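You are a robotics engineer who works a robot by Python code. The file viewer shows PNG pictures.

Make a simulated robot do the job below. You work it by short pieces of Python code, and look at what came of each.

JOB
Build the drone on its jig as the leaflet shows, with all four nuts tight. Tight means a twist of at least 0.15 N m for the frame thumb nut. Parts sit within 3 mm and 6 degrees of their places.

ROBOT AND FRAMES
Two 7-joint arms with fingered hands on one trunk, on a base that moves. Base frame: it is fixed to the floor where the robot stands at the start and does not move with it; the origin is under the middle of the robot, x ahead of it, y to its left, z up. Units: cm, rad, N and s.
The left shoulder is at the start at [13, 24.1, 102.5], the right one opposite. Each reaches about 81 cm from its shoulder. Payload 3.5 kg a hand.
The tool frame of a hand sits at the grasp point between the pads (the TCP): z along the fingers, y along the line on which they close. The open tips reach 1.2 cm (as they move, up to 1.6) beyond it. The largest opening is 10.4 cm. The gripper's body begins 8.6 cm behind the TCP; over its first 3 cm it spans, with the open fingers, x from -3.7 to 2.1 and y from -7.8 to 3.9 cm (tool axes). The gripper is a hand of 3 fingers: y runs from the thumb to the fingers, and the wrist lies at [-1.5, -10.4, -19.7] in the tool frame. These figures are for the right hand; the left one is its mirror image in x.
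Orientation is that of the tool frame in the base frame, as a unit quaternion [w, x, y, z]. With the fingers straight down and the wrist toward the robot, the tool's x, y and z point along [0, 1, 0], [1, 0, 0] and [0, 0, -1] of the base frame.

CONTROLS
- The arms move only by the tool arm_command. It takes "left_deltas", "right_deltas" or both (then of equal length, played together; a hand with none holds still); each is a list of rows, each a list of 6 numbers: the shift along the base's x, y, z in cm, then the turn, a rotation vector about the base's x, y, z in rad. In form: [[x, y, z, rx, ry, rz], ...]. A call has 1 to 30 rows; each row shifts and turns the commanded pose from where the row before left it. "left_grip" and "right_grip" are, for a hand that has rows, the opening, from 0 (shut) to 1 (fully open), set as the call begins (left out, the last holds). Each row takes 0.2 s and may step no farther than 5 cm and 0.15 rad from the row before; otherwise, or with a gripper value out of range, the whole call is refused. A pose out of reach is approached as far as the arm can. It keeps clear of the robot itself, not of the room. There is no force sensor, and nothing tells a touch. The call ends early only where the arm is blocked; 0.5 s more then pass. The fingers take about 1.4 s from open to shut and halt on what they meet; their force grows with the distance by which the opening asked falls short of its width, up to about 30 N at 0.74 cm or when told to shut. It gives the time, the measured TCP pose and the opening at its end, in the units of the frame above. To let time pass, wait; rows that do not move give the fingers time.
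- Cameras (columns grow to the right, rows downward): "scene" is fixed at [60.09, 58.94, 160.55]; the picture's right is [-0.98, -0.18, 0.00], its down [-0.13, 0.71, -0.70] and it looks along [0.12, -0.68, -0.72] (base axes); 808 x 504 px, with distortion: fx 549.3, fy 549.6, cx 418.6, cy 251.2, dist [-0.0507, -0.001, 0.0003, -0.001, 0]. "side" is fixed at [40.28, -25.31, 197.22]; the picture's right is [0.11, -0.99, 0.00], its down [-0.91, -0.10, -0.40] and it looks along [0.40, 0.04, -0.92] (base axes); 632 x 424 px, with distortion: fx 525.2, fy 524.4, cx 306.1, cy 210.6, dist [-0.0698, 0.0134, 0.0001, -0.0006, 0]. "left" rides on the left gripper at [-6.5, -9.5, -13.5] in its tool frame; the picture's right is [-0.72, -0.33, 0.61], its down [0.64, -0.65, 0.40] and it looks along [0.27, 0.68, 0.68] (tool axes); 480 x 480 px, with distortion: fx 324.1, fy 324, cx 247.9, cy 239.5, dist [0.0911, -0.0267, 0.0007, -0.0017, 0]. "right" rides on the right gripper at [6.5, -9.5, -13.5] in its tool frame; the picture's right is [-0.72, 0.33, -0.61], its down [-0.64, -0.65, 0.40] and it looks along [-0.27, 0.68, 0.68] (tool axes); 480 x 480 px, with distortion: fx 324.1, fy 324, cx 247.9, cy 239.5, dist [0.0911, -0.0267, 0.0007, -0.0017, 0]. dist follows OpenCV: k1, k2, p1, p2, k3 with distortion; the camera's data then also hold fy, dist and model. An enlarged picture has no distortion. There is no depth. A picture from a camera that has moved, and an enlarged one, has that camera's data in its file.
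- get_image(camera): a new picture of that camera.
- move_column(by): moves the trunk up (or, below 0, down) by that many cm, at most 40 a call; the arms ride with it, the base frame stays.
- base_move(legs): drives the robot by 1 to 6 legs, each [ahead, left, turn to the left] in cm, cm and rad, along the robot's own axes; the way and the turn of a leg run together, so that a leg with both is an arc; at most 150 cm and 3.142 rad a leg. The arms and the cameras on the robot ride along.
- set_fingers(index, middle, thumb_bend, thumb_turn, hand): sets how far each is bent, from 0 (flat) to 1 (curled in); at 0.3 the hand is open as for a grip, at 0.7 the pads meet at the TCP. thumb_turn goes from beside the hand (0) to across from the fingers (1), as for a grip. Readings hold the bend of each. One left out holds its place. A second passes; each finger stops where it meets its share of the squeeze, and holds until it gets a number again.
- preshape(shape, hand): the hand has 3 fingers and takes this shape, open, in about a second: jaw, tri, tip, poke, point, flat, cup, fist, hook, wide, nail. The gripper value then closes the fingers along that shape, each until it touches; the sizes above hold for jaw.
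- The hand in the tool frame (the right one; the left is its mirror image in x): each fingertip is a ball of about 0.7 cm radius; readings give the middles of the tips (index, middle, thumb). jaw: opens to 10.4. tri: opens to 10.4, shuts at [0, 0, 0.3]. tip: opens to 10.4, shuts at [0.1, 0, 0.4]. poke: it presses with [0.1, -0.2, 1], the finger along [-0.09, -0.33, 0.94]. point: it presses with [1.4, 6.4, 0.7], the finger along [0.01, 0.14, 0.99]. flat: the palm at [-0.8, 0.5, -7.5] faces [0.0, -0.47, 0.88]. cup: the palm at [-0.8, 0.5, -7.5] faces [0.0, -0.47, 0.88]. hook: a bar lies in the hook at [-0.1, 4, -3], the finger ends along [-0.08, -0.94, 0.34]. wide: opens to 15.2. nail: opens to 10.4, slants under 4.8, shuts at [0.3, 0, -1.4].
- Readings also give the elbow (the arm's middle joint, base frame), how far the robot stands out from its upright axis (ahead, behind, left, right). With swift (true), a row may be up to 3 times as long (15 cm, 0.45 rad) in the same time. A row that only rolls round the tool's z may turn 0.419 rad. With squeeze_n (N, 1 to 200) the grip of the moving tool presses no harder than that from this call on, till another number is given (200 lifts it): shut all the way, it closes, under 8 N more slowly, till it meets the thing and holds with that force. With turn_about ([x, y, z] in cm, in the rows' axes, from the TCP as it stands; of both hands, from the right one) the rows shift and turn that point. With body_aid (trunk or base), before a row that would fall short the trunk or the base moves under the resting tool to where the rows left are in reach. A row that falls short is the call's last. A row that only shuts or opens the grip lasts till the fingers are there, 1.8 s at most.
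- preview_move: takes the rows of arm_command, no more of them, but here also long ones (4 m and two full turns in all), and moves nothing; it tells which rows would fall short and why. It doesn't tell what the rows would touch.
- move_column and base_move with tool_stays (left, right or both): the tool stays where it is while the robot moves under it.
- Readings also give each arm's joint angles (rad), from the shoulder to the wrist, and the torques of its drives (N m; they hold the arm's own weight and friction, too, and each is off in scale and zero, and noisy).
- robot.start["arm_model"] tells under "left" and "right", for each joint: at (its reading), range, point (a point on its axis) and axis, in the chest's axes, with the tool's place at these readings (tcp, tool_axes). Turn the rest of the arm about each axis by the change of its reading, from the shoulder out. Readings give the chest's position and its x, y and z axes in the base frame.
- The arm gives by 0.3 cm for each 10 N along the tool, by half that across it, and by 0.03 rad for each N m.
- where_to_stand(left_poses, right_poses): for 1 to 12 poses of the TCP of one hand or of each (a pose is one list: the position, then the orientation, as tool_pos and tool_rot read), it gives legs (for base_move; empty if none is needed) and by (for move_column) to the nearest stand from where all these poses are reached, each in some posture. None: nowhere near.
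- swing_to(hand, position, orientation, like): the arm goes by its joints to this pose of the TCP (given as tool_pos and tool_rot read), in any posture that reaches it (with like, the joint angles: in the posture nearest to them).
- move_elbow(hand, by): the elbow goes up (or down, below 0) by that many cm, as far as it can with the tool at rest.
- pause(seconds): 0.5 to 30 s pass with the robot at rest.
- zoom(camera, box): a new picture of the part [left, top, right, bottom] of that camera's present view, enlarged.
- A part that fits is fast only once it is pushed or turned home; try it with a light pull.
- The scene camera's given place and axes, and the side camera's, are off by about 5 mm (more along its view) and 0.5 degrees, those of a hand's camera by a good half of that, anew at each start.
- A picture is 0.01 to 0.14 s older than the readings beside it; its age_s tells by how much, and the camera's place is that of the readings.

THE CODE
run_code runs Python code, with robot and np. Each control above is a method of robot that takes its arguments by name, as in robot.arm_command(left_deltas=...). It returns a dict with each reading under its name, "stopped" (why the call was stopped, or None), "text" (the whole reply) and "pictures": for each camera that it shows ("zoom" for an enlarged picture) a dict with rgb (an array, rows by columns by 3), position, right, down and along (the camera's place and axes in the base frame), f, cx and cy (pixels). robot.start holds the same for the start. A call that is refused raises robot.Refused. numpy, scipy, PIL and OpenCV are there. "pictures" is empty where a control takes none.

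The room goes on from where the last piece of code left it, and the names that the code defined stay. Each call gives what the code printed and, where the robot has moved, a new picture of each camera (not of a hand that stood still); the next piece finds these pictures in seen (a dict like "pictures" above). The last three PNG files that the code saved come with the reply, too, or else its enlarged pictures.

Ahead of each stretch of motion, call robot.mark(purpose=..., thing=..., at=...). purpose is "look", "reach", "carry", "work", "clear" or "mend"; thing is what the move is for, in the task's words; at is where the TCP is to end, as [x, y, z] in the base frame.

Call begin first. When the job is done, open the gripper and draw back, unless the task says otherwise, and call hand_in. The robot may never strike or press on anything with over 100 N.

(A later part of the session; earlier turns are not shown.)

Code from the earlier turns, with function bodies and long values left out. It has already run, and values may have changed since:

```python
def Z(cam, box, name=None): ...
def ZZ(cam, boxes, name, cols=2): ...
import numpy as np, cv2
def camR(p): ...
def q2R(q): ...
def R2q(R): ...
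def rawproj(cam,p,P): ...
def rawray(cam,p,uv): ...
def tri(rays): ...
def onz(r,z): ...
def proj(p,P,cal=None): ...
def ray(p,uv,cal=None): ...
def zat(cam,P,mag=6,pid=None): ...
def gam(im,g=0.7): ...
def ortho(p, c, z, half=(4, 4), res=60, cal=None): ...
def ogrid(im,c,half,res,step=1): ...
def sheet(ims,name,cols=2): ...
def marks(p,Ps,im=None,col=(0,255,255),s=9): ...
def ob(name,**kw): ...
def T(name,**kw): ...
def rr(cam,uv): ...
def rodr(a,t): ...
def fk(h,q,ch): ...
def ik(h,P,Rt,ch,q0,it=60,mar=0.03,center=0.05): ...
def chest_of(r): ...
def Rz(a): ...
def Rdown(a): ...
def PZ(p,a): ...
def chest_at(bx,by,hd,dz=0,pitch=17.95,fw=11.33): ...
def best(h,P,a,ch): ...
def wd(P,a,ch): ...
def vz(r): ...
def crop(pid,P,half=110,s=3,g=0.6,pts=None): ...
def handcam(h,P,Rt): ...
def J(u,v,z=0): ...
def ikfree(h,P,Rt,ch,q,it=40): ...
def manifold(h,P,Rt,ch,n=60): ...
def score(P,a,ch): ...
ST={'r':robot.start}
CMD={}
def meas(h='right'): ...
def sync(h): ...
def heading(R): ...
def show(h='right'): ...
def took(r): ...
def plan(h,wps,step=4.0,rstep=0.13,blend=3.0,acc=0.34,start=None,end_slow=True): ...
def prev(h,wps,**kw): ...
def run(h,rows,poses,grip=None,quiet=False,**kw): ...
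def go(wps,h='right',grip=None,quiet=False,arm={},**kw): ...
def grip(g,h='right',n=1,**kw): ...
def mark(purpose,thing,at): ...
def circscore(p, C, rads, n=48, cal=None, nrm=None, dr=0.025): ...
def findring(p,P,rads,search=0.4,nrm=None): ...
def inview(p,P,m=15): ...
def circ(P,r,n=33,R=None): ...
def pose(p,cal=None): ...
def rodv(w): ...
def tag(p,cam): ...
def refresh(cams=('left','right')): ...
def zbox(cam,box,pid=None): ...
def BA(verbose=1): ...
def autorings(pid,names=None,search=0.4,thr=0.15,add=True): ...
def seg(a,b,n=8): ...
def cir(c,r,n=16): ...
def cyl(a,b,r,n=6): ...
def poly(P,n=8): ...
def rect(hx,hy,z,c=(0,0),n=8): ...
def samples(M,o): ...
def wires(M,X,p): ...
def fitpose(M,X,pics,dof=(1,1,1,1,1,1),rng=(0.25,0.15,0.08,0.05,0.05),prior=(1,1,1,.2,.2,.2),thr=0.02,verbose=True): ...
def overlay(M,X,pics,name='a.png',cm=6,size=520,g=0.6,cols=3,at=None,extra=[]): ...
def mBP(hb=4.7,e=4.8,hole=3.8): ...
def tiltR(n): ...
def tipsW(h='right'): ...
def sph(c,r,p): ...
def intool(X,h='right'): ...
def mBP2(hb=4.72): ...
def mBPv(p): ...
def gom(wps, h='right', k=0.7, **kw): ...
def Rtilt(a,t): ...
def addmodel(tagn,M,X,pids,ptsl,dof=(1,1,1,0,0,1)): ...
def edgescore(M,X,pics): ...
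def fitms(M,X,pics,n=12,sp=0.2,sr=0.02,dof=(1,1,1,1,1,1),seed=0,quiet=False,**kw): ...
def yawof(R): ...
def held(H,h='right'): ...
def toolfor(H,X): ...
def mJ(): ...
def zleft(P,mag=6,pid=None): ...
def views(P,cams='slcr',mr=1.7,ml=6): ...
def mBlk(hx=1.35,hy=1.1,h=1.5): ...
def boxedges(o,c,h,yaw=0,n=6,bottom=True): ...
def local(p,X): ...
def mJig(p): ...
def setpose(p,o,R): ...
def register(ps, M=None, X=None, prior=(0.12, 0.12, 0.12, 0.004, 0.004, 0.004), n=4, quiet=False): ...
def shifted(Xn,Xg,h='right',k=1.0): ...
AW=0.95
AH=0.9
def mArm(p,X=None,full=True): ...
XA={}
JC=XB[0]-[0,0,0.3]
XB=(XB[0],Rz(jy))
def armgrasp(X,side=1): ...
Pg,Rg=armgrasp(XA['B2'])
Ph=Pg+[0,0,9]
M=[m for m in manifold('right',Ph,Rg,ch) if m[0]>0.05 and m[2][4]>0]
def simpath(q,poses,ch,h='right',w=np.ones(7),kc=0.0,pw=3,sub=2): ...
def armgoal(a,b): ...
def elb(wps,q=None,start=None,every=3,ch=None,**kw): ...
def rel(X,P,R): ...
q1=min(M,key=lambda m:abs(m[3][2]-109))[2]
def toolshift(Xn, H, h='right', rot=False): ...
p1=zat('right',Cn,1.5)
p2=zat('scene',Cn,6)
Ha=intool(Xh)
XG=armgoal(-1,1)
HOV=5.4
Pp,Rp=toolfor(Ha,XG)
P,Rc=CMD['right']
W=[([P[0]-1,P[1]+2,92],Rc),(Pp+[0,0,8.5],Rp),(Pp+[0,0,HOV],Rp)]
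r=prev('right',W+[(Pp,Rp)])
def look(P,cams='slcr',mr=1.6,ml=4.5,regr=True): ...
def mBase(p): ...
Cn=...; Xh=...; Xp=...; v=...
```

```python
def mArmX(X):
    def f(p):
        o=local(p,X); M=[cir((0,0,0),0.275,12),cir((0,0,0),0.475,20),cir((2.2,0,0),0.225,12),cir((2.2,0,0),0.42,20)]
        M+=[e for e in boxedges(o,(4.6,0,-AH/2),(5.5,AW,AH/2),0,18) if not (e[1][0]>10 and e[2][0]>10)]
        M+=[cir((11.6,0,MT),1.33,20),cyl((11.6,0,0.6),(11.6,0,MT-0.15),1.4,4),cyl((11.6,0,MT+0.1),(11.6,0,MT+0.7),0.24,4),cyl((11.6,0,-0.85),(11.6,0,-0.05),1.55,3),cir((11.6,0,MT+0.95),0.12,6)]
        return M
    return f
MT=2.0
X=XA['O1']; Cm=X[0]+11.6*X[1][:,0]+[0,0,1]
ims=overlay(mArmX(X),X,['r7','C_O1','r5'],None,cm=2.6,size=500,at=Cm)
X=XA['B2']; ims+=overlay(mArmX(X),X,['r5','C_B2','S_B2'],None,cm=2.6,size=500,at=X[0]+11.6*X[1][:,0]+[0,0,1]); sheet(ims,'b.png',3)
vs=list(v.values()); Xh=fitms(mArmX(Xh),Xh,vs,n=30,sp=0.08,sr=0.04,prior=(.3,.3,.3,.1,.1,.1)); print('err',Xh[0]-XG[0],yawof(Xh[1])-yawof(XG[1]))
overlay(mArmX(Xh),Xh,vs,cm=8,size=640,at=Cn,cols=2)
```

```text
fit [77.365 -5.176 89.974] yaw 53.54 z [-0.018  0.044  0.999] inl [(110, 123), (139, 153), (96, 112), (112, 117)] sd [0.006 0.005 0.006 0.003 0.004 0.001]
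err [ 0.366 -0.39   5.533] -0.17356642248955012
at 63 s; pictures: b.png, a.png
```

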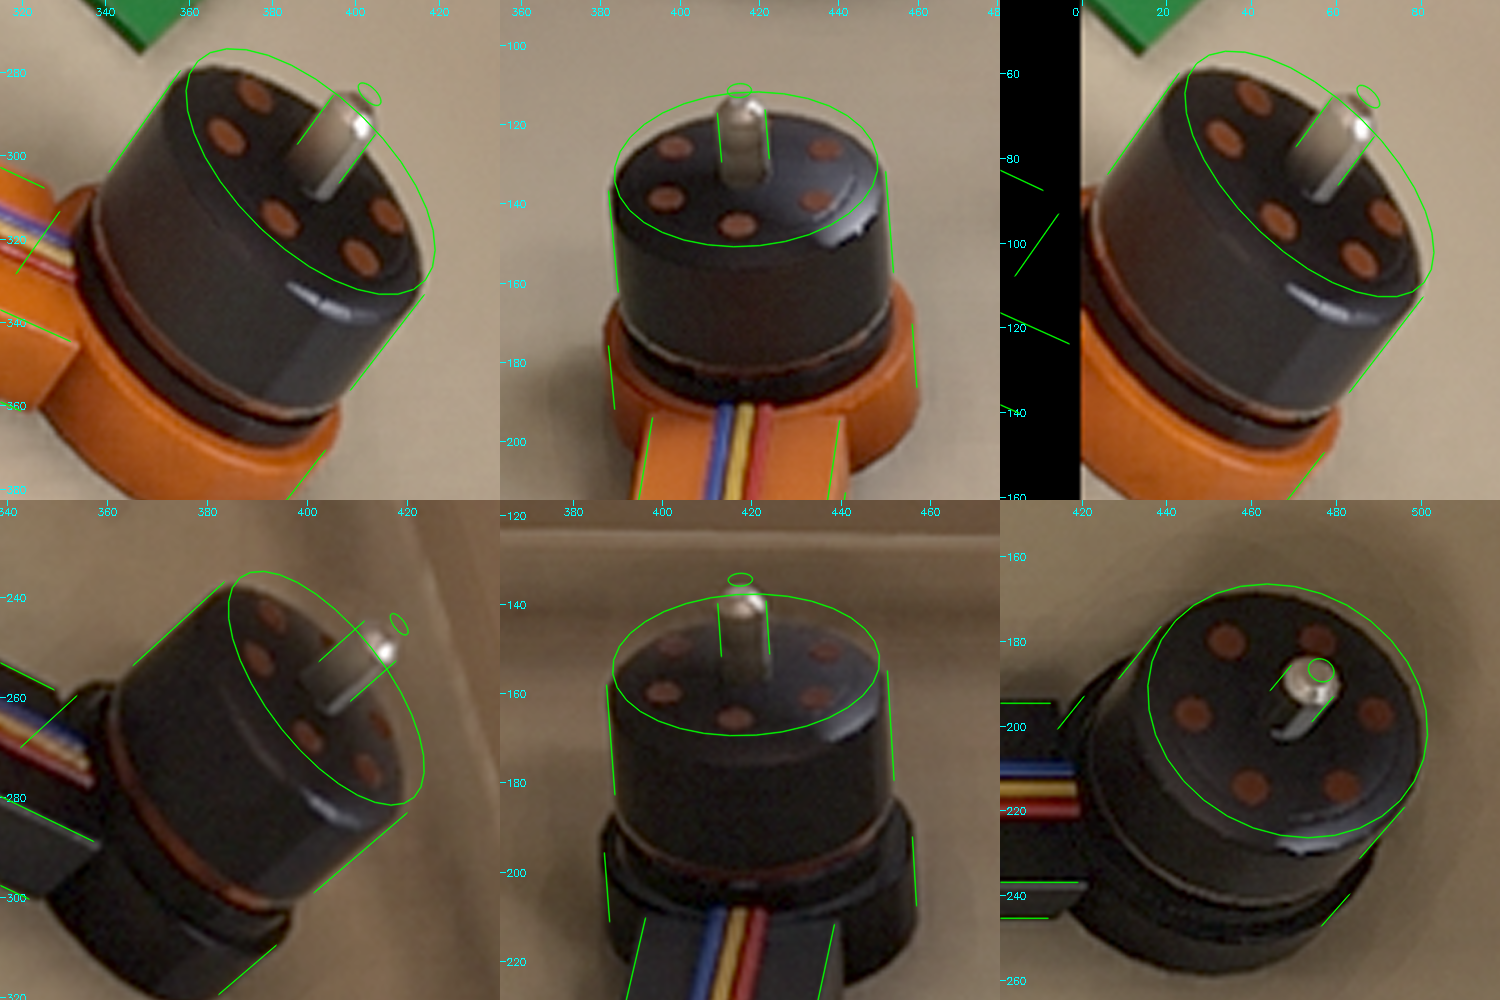

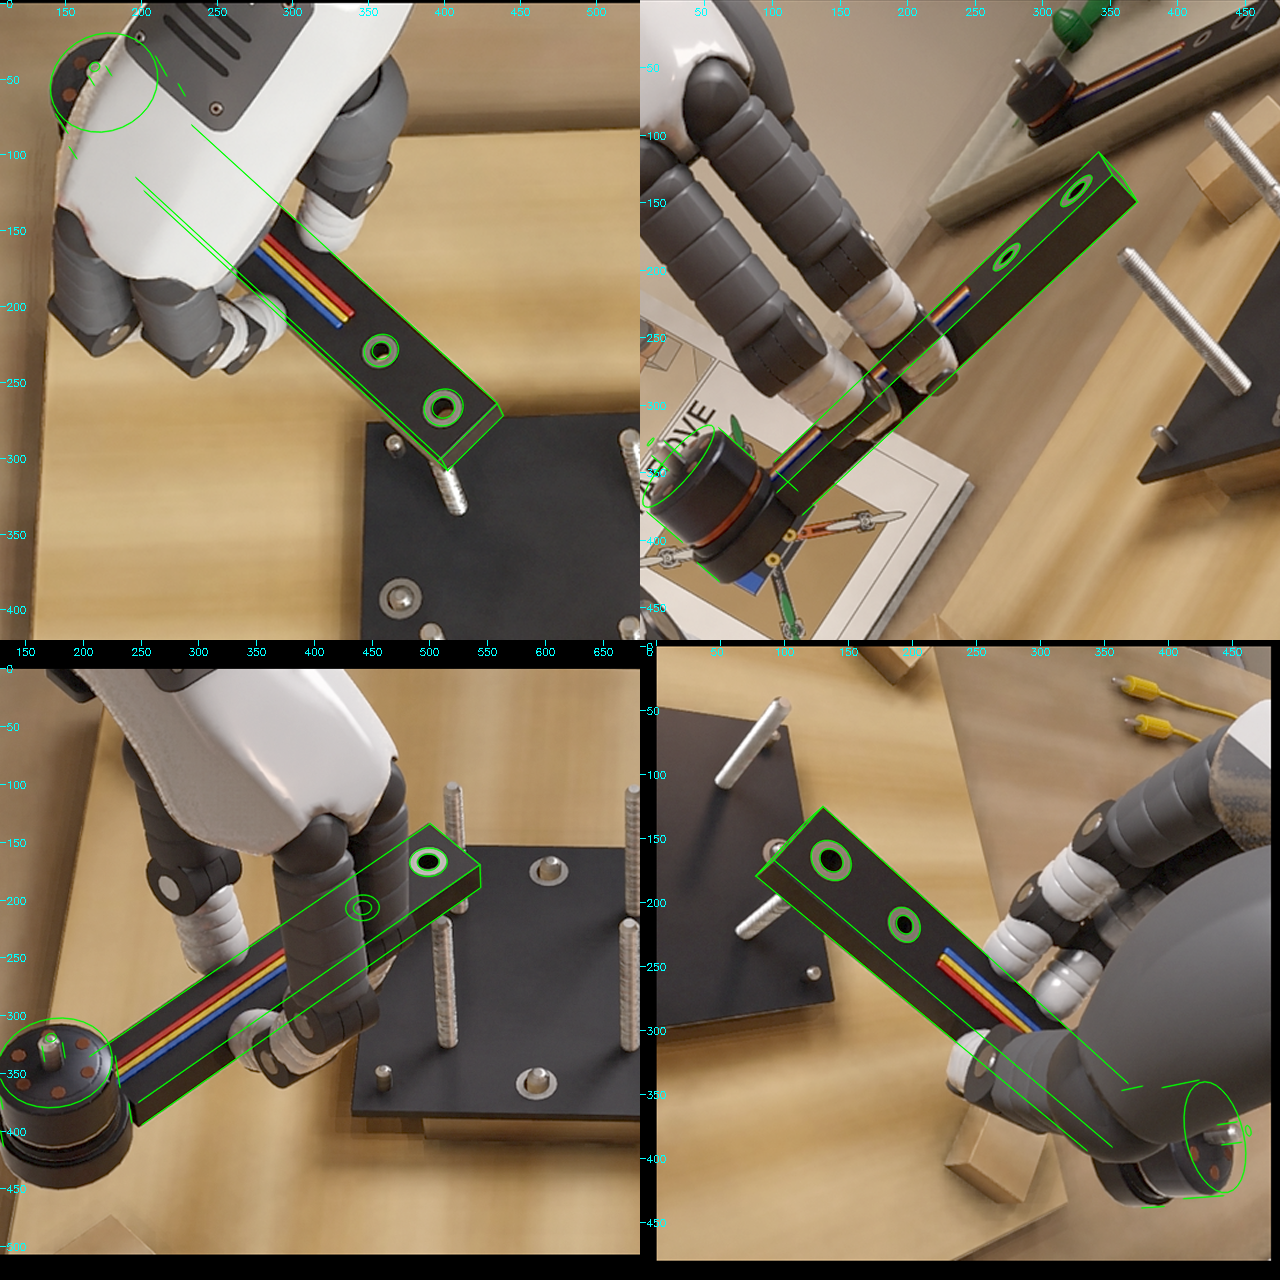

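```python
def mArmX(X):
    def f(p):
        o=local(p,X); M=[cir((0,0,0),0.275,12),cir((0,0,0),0.475,20),cir((2.2,0,0),0.225,12),cir((2.2,0,0),0.42,20)]
        M+=[e for e in boxedges(o,(4.6,0,-AH/2),(5.5,AW,AH/2),0,18) if not (e[1][0]>10 and e[2][0]>10)]
        M+=[cir((11.6,0,1.72),1.35,16),cyl((11.6,0,0.6),(11.6,0,1.6),1.39,4),cyl((11.6,0,1.9),(11.6,0,2.6),0.245,4),cyl((11.6,0,-0.85),(11.6,0,-0.05),1.6,3),cir((11.6,0,2.8),0.13,6)]
        return M
    return f
Xh=fitms(mArmX(Xh),Xh,vs,n=8,sp=0.04,sr=0.015,prior=(.3,.3,.3,.1,.1,.1))
def up(X,z): return X[0]+[0,0,z],X[1]
def armcheck(Xe,show_=True,cams='slcr'):
    Cn=Xe[0]+3.5*Xe[1][:,0]; v=look(Cn,cams); vs=list(v.values())
    Xh=fitms(mArmX(Xe),Xe,vs,n=16,sp=0.1,sr=0.025,prior=(.3,.3,.3,.1,.1,.1)); print('err',Xh[0]-XG[0],'yaw',round(yawof(Xh[1])-yawof(XG[1]),2),'hole b',Xh[0]+2.2*Xh[1][:,0]-XG[0]-2.2*XG[1][:,0])
    if show_: overlay(mArmX(Xh),Xh,vs,cm=6,size=400,at=Cn,cols=4)
    return Xh
go([shifted(Xh,up(XG,4.95))],step=1)
Xh=armcheck(up(XG,4.95))
```

```text
fit [77.362 -5.173 89.975] yaw 53.23 z [-0.008  0.039  0.999] inl [(108, 121), (144, 156), (105, 120), (108, 119)] sd [0.006 0.005 0.006 0.003 0.004 0.001]
t 64.1 right [79.99  0.15 89.85] a 143.5 z [ 0.036  0.079 -0.996] w 1.45 | meas-cmd [-0.017  0.004 -0.067] [ 2.977 -2.909 -2.501] | elbow [81.05, -31.04, 98.78] q [1.696, 0.436, -1.018, 1.386, 1.847, -1.595, -1.023] 
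reg left [ 0.21  -0.1   -0.095] [-2.383 -6.926  0.249] score 0.128
reg right [-0.184 -0.098 -0.076] [5.155 5.529 2.498] score 0.082
fit [77.079 -4.626 89.468] yaw 54.08 z [-0.001 -0.002  1.   ] inl [(108, 136), (132, 140), (108, 124), (113, 125)] sd [0.006 0.005 0.006 0.003 0.004 0.001]
err [0.079 0.16  5.027] yaw 0.37 hole b [0.068 0.168 5.032]
at 64 s; pictures: scene, right, side, a.png
```

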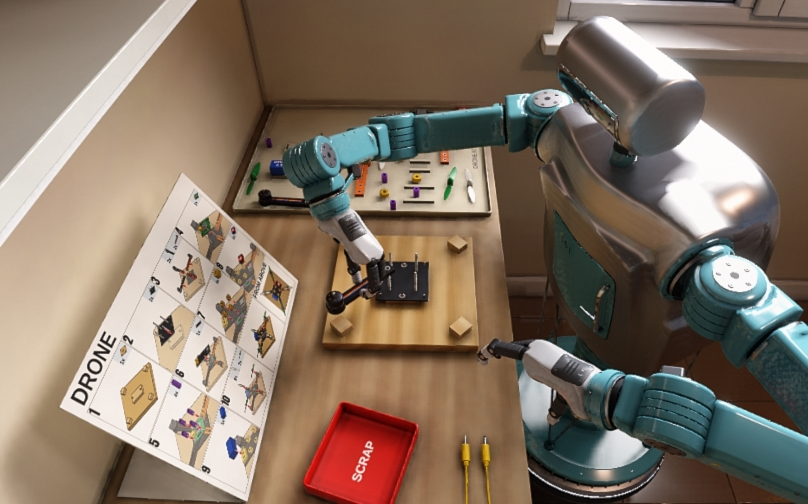

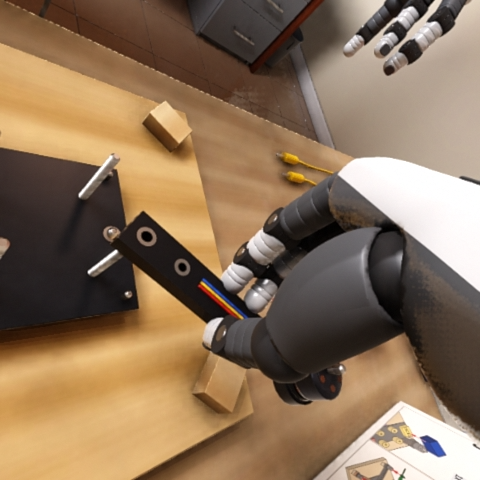

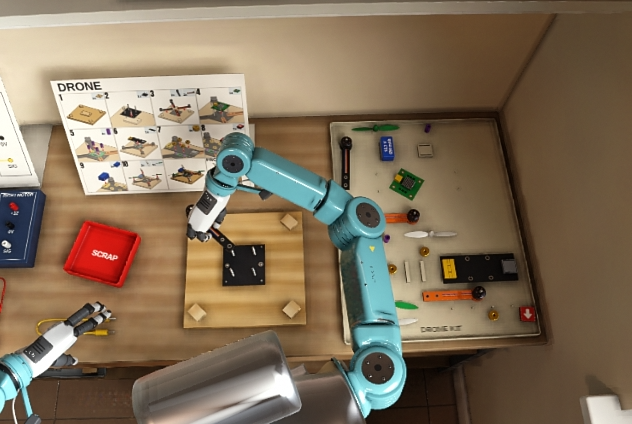

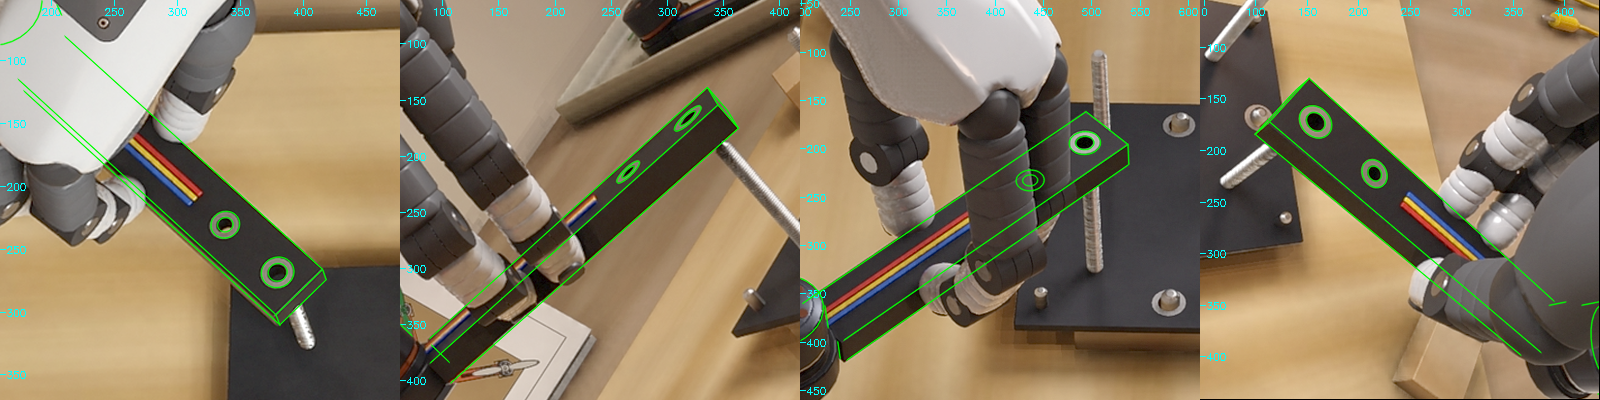

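```python
go([shifted(Xh,up(XG,4.85)),shifted(Xh,up(XG,4.0))],step=0.5,blend=0.1)
Xh=armcheck(up(XG,4.1))
```

```text
t 65.3 right [79.87 -0.05 88.88] a 143.2 z [ 0.03   0.073 -0.997] w 1.39 | meas-cmd [-0.088 -0.019  0.003] [-0.16   2.706 -1.295] | elbow [80.93, -31.65, 97.97] q [1.672, 0.445, -1.019, 1.4, 1.841, -1.581, -1.019] 
reg left [ 0.222 -0.108 -0.102] [-2.209 -7.61  -0.017] score 0.128
reg right [-0.078  0.028 -0.208] [9.224 7.788 2.252] score 0.079
fit [76.992 -4.761 88.502] yaw 53.93 z [ 0.024 -0.016  1.   ] inl [(95, 128), (133, 153), (104, 121), (108, 124)] sd [0.006 0.005 0.006 0.003 0.004 0.001]
err [-0.007  0.025  4.061] yaw 0.21 hole b [-0.014  0.03   4.059]
at 65 s; pictures: scene, right, side, a.png
```

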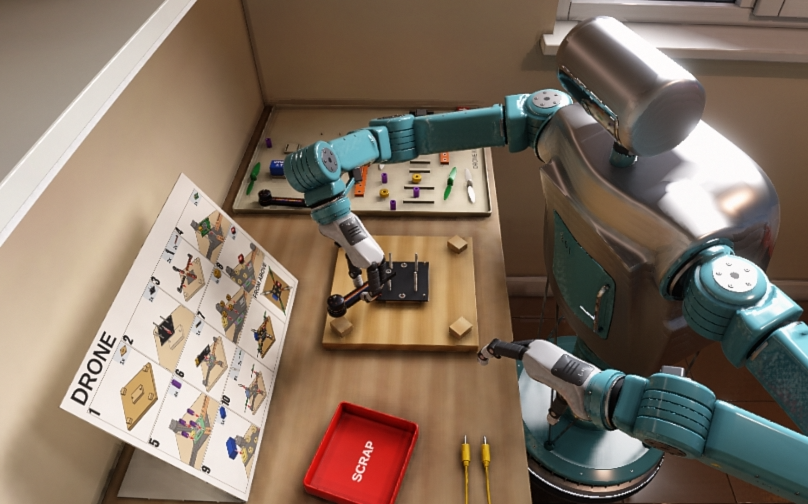

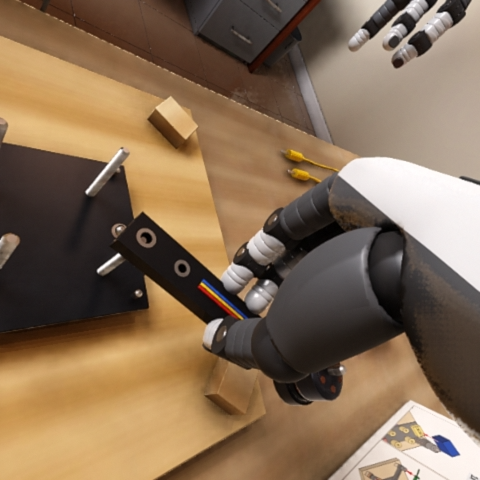

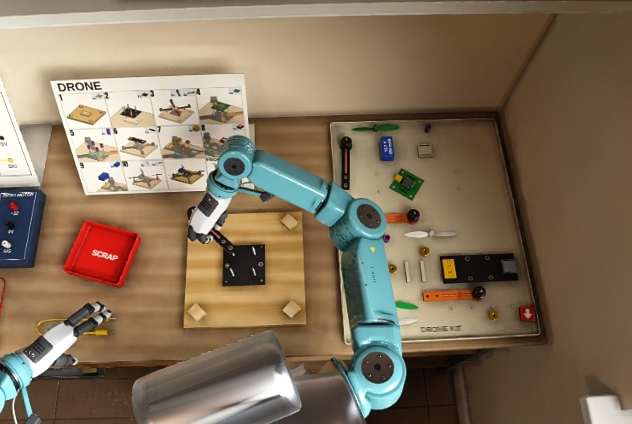

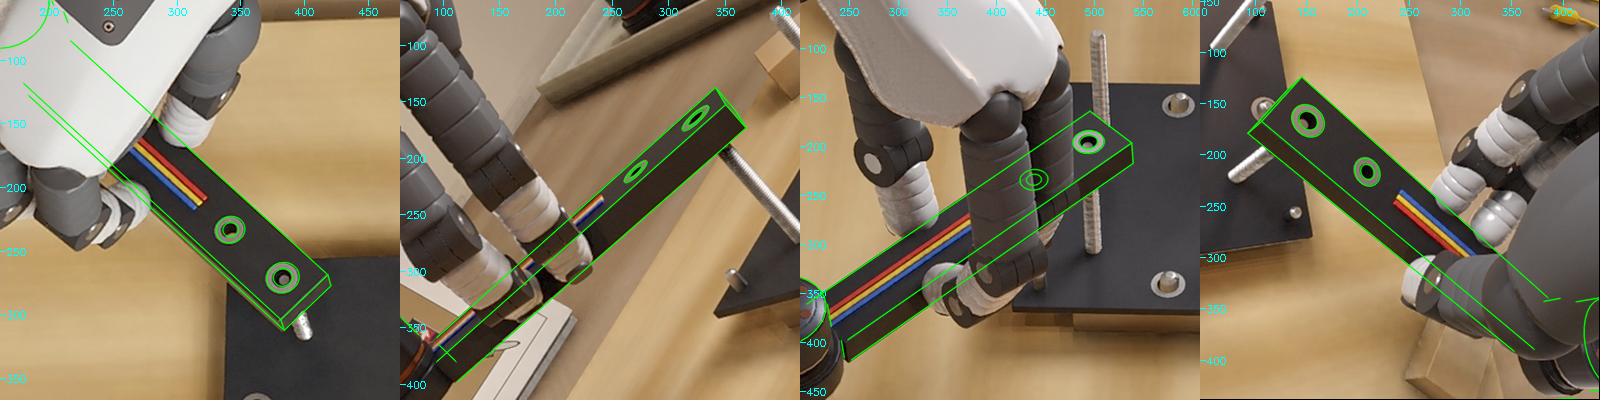

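```python
P,Rc=CMD['right']; go([(P+[0,0,-3.2],Rc),(P+[0,0,-4.2],Rc)],step=1.0)
print(ST['r']['right_joint torques'])
Xh=armcheck(up(XG,0.0))
```

```text
t 67.1 right [79.84 -0.05 85.25] a 143.2 z [ 0.031  0.085 -0.996] w 1.36 | meas-cmd [-0.118 -0.019  0.573] [11.514  1.759 -0.241] | elbow [81.06, -31.93, 96.08] q [1.597, 0.456, -1.03, 1.415, 1.799, -1.532, -1.063] 
[8.99, 1.08, 1.93, 0.86, -0.88, 0.21, -0.21]
reg left [ 0.193 -0.177 -0.071] [-2.645 -7.116 -5.609] score 0.136
reg right [-0.054  0.034 -0.035] [ 6.252  5.933 -5.182] score 0.096
fit [76.946 -4.692 84.59 ] yaw 54.46 z [-0.144  0.094  0.985] inl [(99, 128), (132, 146), (91, 119), (91, 105)] sd [0.006 0.005 0.007 0.003 0.005 0.001]
err [-0.054  0.094  0.149] yaw 0.75 hole b [-0.077  0.11   0.166]
at 67 s; pictures: scene, right, side, a.png
```

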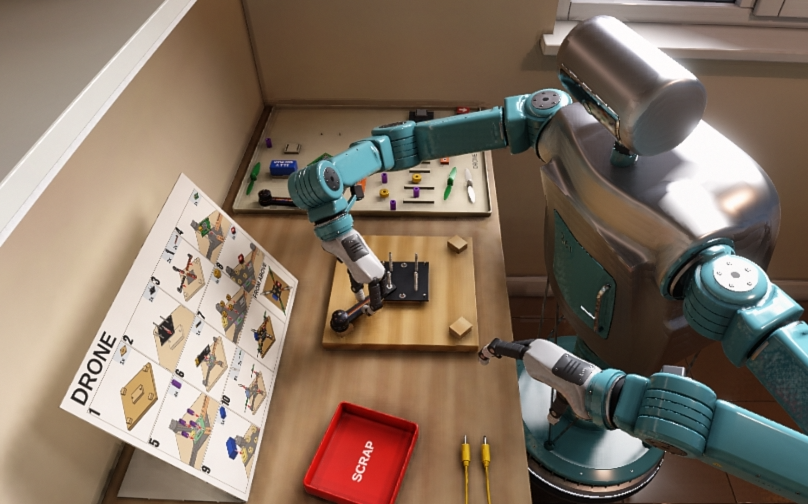

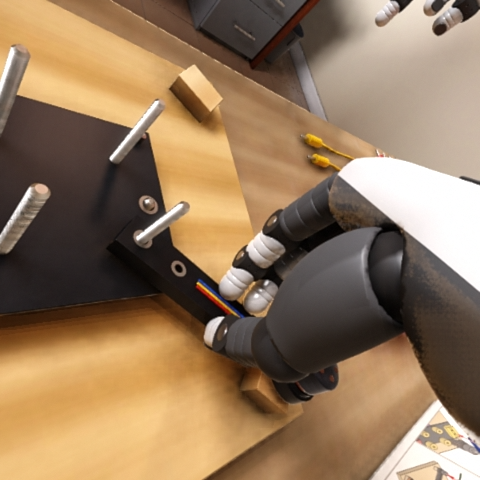

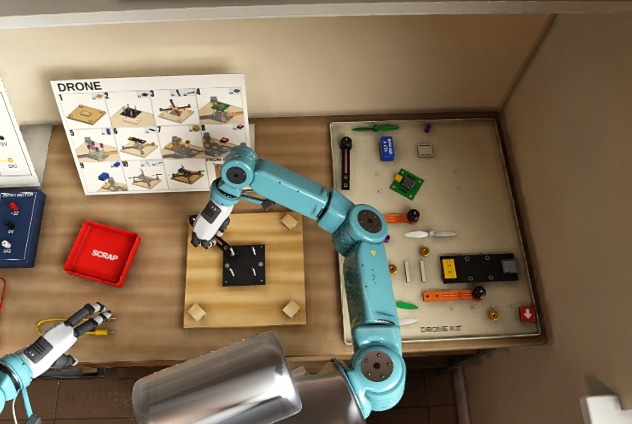

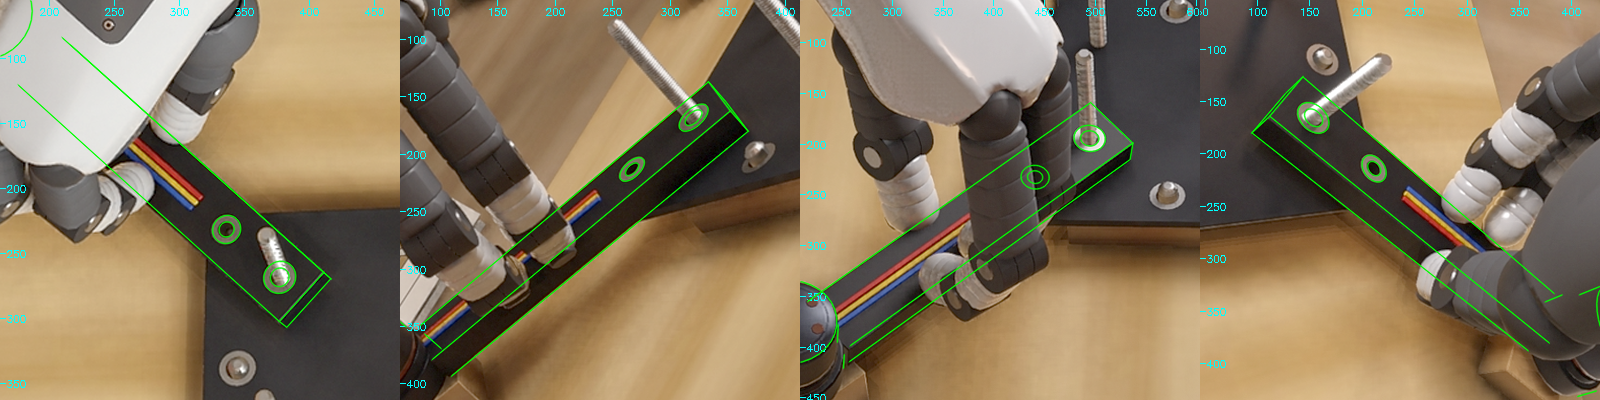

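```python
P,Rc=CMD['right']; mark('clear','black arm',P+[0,0,9])
go([(P+[0,0,0.5],Rc)],grip=0.34,step=0.2)
go([(P+[0,0,9],Rc)],step=3)
Xh=armcheck(up(XG,0.0),cams='slc')
```

```text
t 69.4 right [80.04 -0.04 85.11] a 143.1 z [ 0.034  0.075 -0.997] w 3.68 | meas-cmd [ 0.082 -0.009 -0.067] [ 1.692 -0.816 -3.184] | elbow [80.67, -32.05, 96.26] q [1.599, 0.457, -1.031, 1.419, 1.794, -1.538, -1.059] 
t 70.9 right [80.1  -0.01 93.71] a 143.1 z [ 0.034  0.075 -0.997] w 3.68 | meas-cmd [0.142 0.021 0.033] [ 1.692 -0.816 -3.184] | elbow [81.33, -30.32, 100.98] q [1.768, 0.412, -0.988, 1.344, 1.878, -1.653, -0.983] 
reg left [ 0.229 -0.113 -0.096] [-2.85  -7.048 -4.236] score 0.135
fit [77.059 -4.754 84.462] yaw 54.25 z [-0.017  0.012  1.   ] inl [(100, 118), (134, 150), (132, 152)] sd [0.008 0.007 0.009 0.004 0.005 0.002]
err [0.06  0.031 0.021] yaw 0.53 hole b [0.043 0.044 0.021]
at 71 s; pictures: scene, right, side, a.png
```

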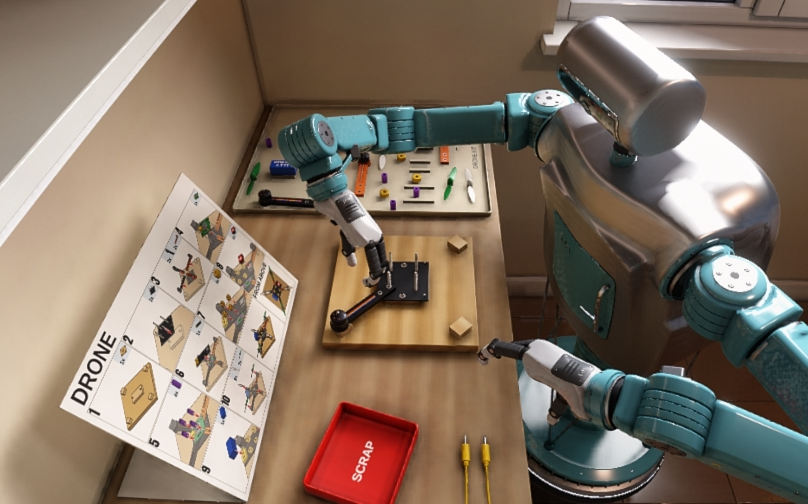

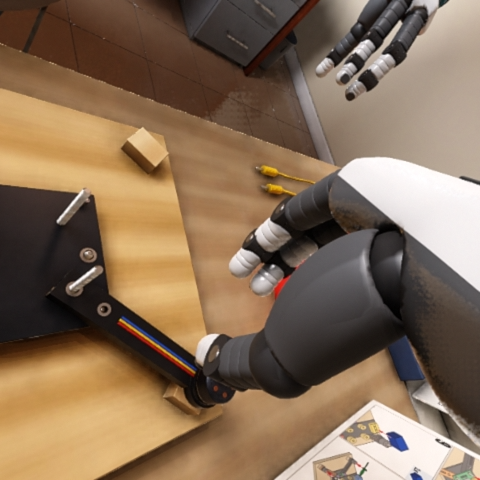

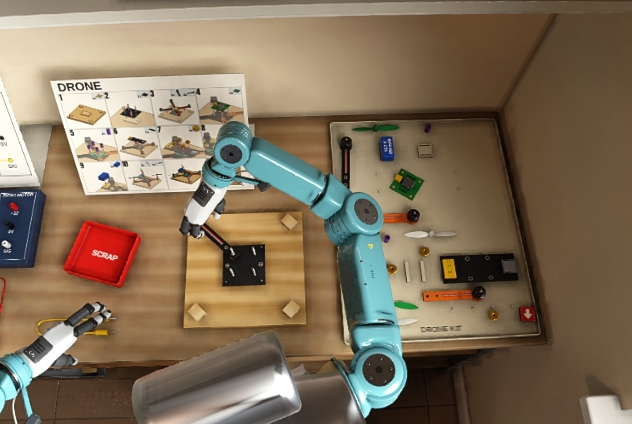

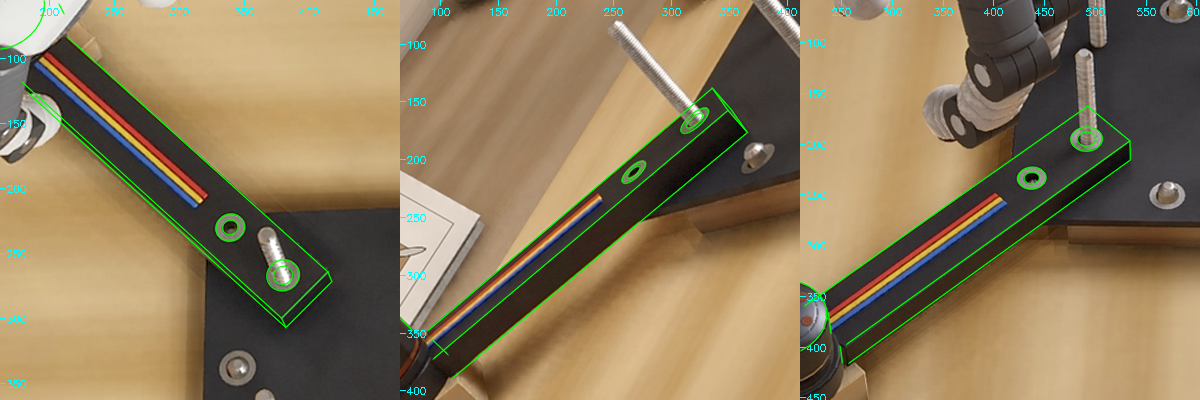

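```python
def ok(W):
    r=prev('right',W); elb(W); return 'short' not in r['text']
def armhover(k,side,via=[]):
    global Pg,Rg
    Pg,Rg=armgrasp(XA[k],side); W=via+[(Pg+[0,0,9],Rg),(Pg+[0,0,2.5],Rg)]
    if not ok(W+[(Pg,Rg)]): return None
    mark('reach',('orange' if k[0]=='O' else 'black')+' arm',Pg); go(W,grip=0.36)
    refresh(); Cn=XA[k][0]+4*XA[k][1][:,0]; p1=zat('right',Cn,1.5)
    Xh=fitms(mArmX(XA[k]),XA[k],[p1],dof=(1,1,1,0,0,1),sp=0.1,prior=(.15,.15,.15,.02,.02,.02)); print(Xh[0]-XA[k][0],intool(Xh)[0])
    overlay(mArmX(Xh),Xh,[p1],cm=8,size=500,at=Cn); return Xh
GR=6.5
Xh=armhover('O1',1)
```

```text
23 rows: every row is in reach
elbow min z 98 max u 73 end [ 64. -64. 109.] min margins [1.22 0.63 1.6  0.27 1.   0.36 1.89] q end [ 1.02  1.9  -0.93  2.24  1.05 -0.88  1.11]
t 75.8 right [ 91.34 -40.48  83.82] a 8.8 z [-0.004  0.001 -1.   ] w 3.85 | meas-cmd [-0.025 -0.093 -0.138] [1.095 4.336 3.958] | elbow [62.87, -64.52, 106.52] q [1.412, 1.847, -1.164, 2.236, 1.122, -1.042, 0.97] 
fit [ 90.369 -34.21   81.334] yaw -81.48 z [0. 0. 1.] inl [(104, 117)] sd [0.036 0.009 0.06  0.003]
[-0.049 -0.132  0.126] [6.341 0.006 2.497]
at 76 s; pictures: scene, right, side, a.png
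```

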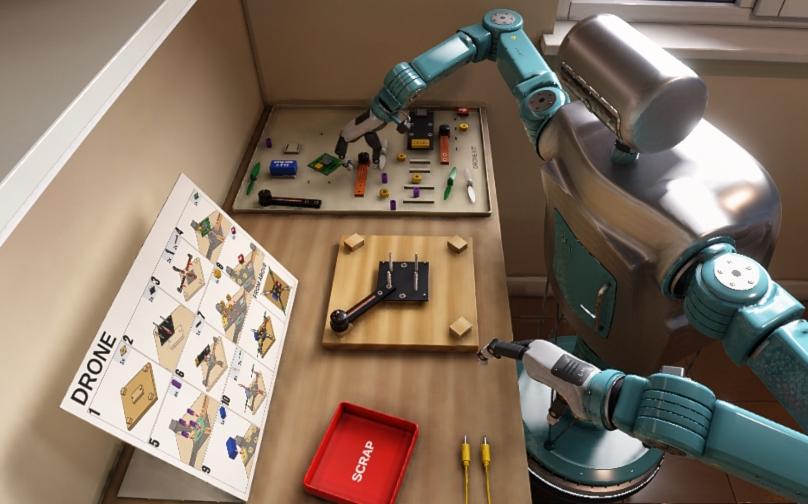

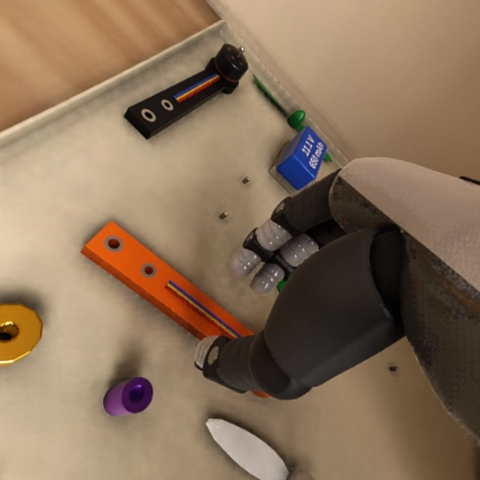

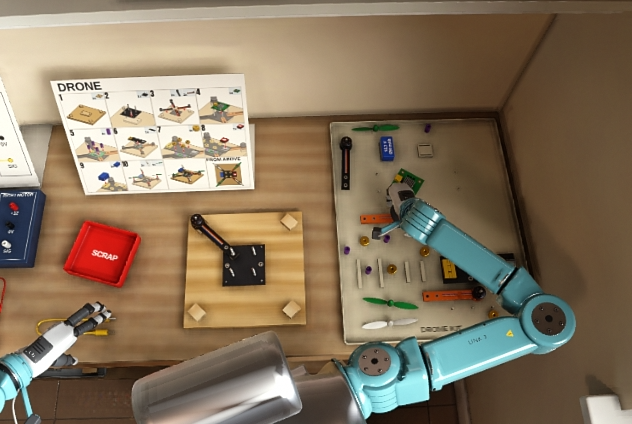

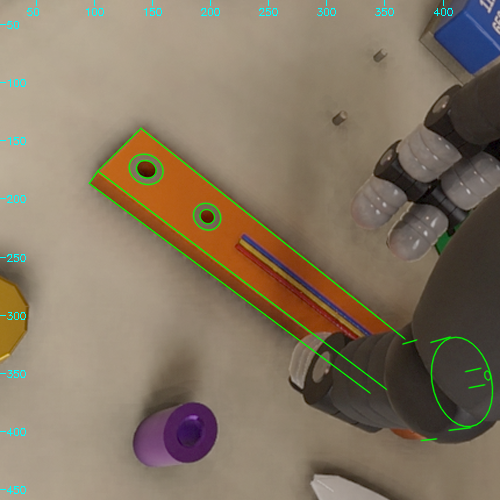

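```python
def armtake(Xh,k):
    global Ha
    c=intool(Xh)[0]; P,Rc=toolshift(Xh,[c[0],0,0.26]); P[2]=CMD['right'][0][2]+(81.5-meas()[0][2]); go([(P,Rc)],step=1.5)
    r=grip(0.05,squeeze_n=13); 
    Xp=(Xh[0]*[1,1,0]+[0,0,XA[k][0][2]],Xh[1]); Ha=intool(Xp); return r['right_width']>1.1
def armcarry(a,b,via=[]):
    global XG,Pp,Rp
    XG=armgoal(a,b); Pp,Rp=toolfor(Ha,XG); P,Rc=CMD['right']
    W=[([P[0],P[1],91],Rc)]+via+[(Pp+[0,0,8.5],Rp),(Pp+[0,0,5.5],Rp)]
    if not ok(W+[(Pp,Rp)]): return None
    mark('carry','arm',Pp); go(W); return armcheck(held(Ha))
if armtake(Xh,'O1'): Xh=armcarry(1,1)
```

```text
t 76.8 right [ 91.38 -40.49  81.57] a 8.8 z [-0.004  0.001 -1.   ] w 3.86 | meas-cmd [ 0.019 -0.106 -0.068] [1.095 4.336 3.958] | elbow [63.38, -64.36, 106.45] q [1.377, 1.834, -1.216, 2.231, 1.045, -0.984, 1.019] 
t 77.5 right [ 91.36 -40.35  81.65] a 8.8 z [-0.005  0.004 -1.   ] w 1.59 | meas-cmd [-0.001  0.034  0.012] [3.915 4.547 3.958] | elbow [63.38, -64.36, 106.45] q [1.379, 1.834, -1.215, 2.231, 1.049, -0.986, 1.018] 
  tips [[0.65, 1.48, 0.41], [-1.13, 1.59, 0.42], [0.02, -1.76, 0.27]] [0.64, 0.64, 0.63, 1.0]
14 rows: every row is in reach
elbow min z 94 max u 73 end [ 78. -48.  94.] min margins [1.46 0.72 1.4  0.22 1.53 0.37 1.99] q end [ 1.29  0.97 -0.81  2.25  1.06 -1.47  0.68]
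t 80.6 right [ 82.81 -13.11  90.42] a 53.9 z [-0.01   0.003 -1.   ] w 1.96 | meas-cmd [0.032 0.025 0.037] [ 3.568  3.525 -1.078] | elbow [79.44, -47.85, 98.6] q [1.566, 0.991, -0.906, 2.222, 1.237, -1.511, 0.717] 
reg left [ 0.238 -0.129 -0.103] [-3.847 -6.782 -4.786] score 0.136
reg right [0.035 0.187 0.067] [ 3.458 -6.088 -0.922] score 0.103
fit [77.673 -9.327 90.345] yaw -36.37 z [ 0.042 -0.012  0.999] inl [(119, 130), (125, 142), (119, 129), (114, 121)] sd [0.005 0.005 0.006 0.005 0.004 0.001]
err [-0.051  0.183  5.904] yaw -0.08 hole b [-0.054  0.182  5.814]
at 81 s; pictures: scene, right, side, a.png
```

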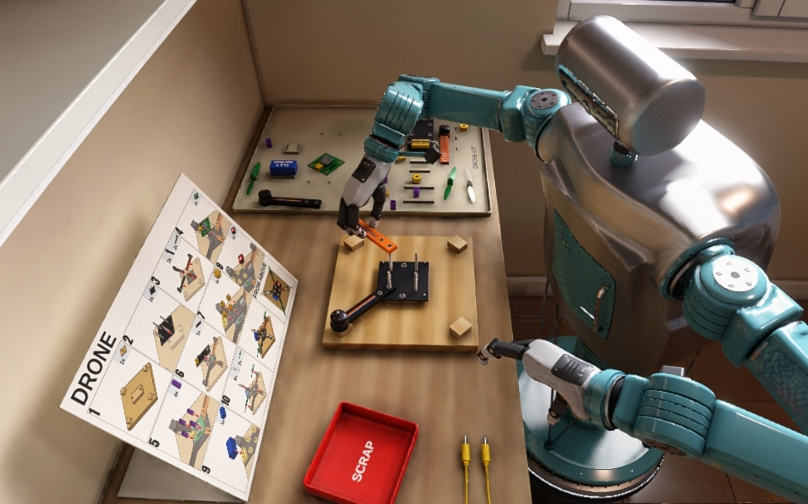

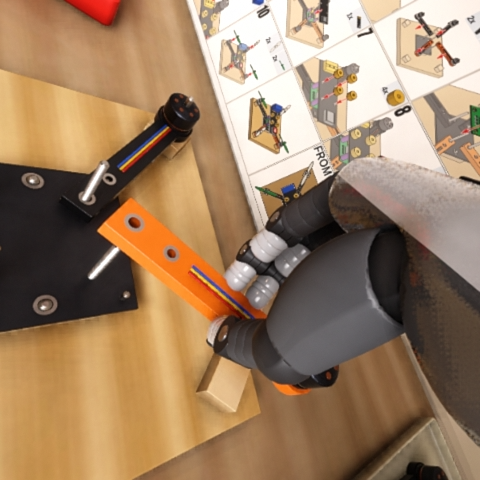

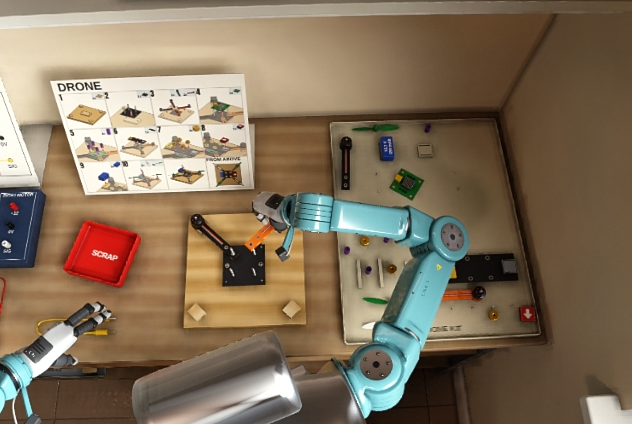

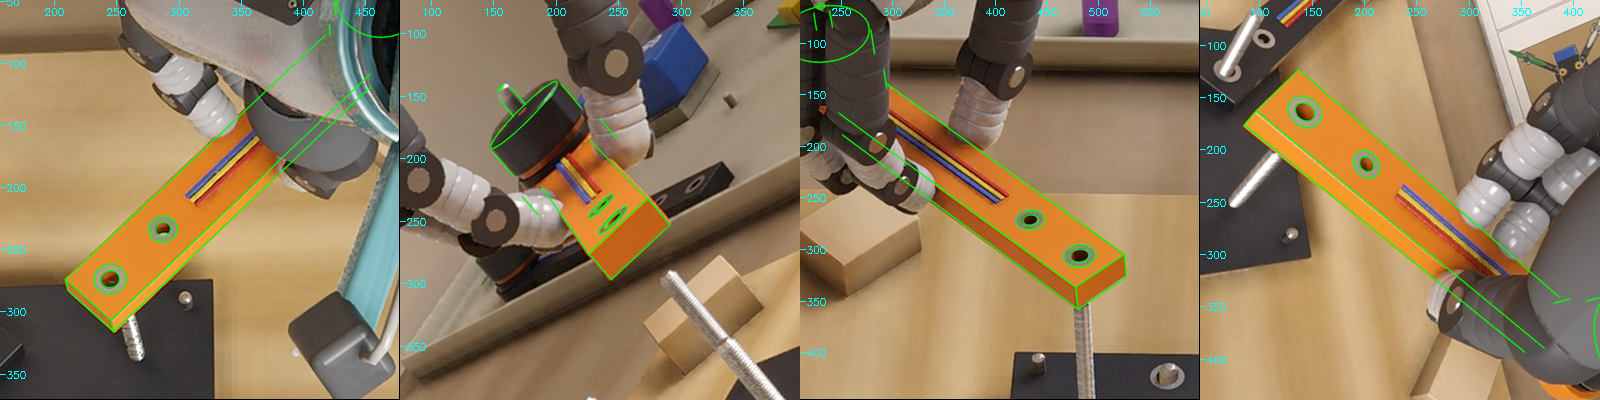

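```python
def armalign(Xh):
    go([shifted(Xh,up(XG,4.95))],step=1); return armcheck(up(XG,4.95),False)
def armstart(Xh):
    go([shifted(Xh,up(XG,4.85)),shifted(Xh,up(XG,4.0))],step=0.5,blend=0.1); return armcheck(up(XG,4.1))
def armseat(Xh):
    P,Rc=CMD['right']; dz=Xh[0][2]-XG[0][2]
    go([(P+[0,0,-dz+0.1],Rc)],step=1.0); return armcheck(up(XG,0.0))
Xh=armalign(Xh)
if np.linalg.norm((Xh[0]-XG[0])[:2])<0.25: Xh=armstart(Xh)
```

```text
t 81.7 right [ 82.87 -13.31  89.62] a 54.4 z [ 0.037 -0.014 -0.999] w 1.96 | meas-cmd [ 0.043  0.    -0.07 ] [-1.739 -1.27   6.058] | elbow [79.53, -47.92, 98.3] q [1.553, 0.997, -0.923, 2.257, 1.18, -1.51, 0.717] 
reg left [ 0.208 -0.088 -0.087] [-3.687 -7.49  -4.192] score 0.136
reg right [ 0.098 -0.009 -0.076] [  9.542 -10.233  -3.205] score 0.094
fit [77.743 -9.541 89.288] yaw -36.24 z [0.012 0.012 1.   ] inl [(127, 142), (97, 138), (116, 127), (88, 113)] sd [0.006 0.006 0.007 0.005 0.004 0.001]
err [ 0.019 -0.03   4.847] yaw 0.05 hole b [ 0.02  -0.029  4.842]
t 82.8 right [ 82.75 -13.32  88.79] a 54.0 z [ 0.048 -0.001 -0.999] w 1.96 | meas-cmd [-0.05  -0.031 -0.068] [-0.026 -0.183  0.86 ] | elbow [78.92, -48.41, 97.76] q [1.524, 1.012, -0.929, 2.279, 1.143, -1.48, 0.73] 
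reg left [ 0.224 -0.1   -0.096] [-3.373 -7.353 -4.473] score 0.142
reg right [0.001 0.129 0.039] [ 6.573 -5.376 -1.079] score 0.104
fit [77.7   -9.507 88.519] yaw -36.00 z [-0.014 -0.01   1.   ] inl [(117, 132), (115, 144), (125, 128), (113, 121)] sd [0.006 0.005 0.007 0.005 0.004 0.001]
err [-0.024  0.004  4.078] yaw 0.28 hole b [-0.018  0.013  4.09 ]
at 83 s; pictures: scene, right, side, a.png
```

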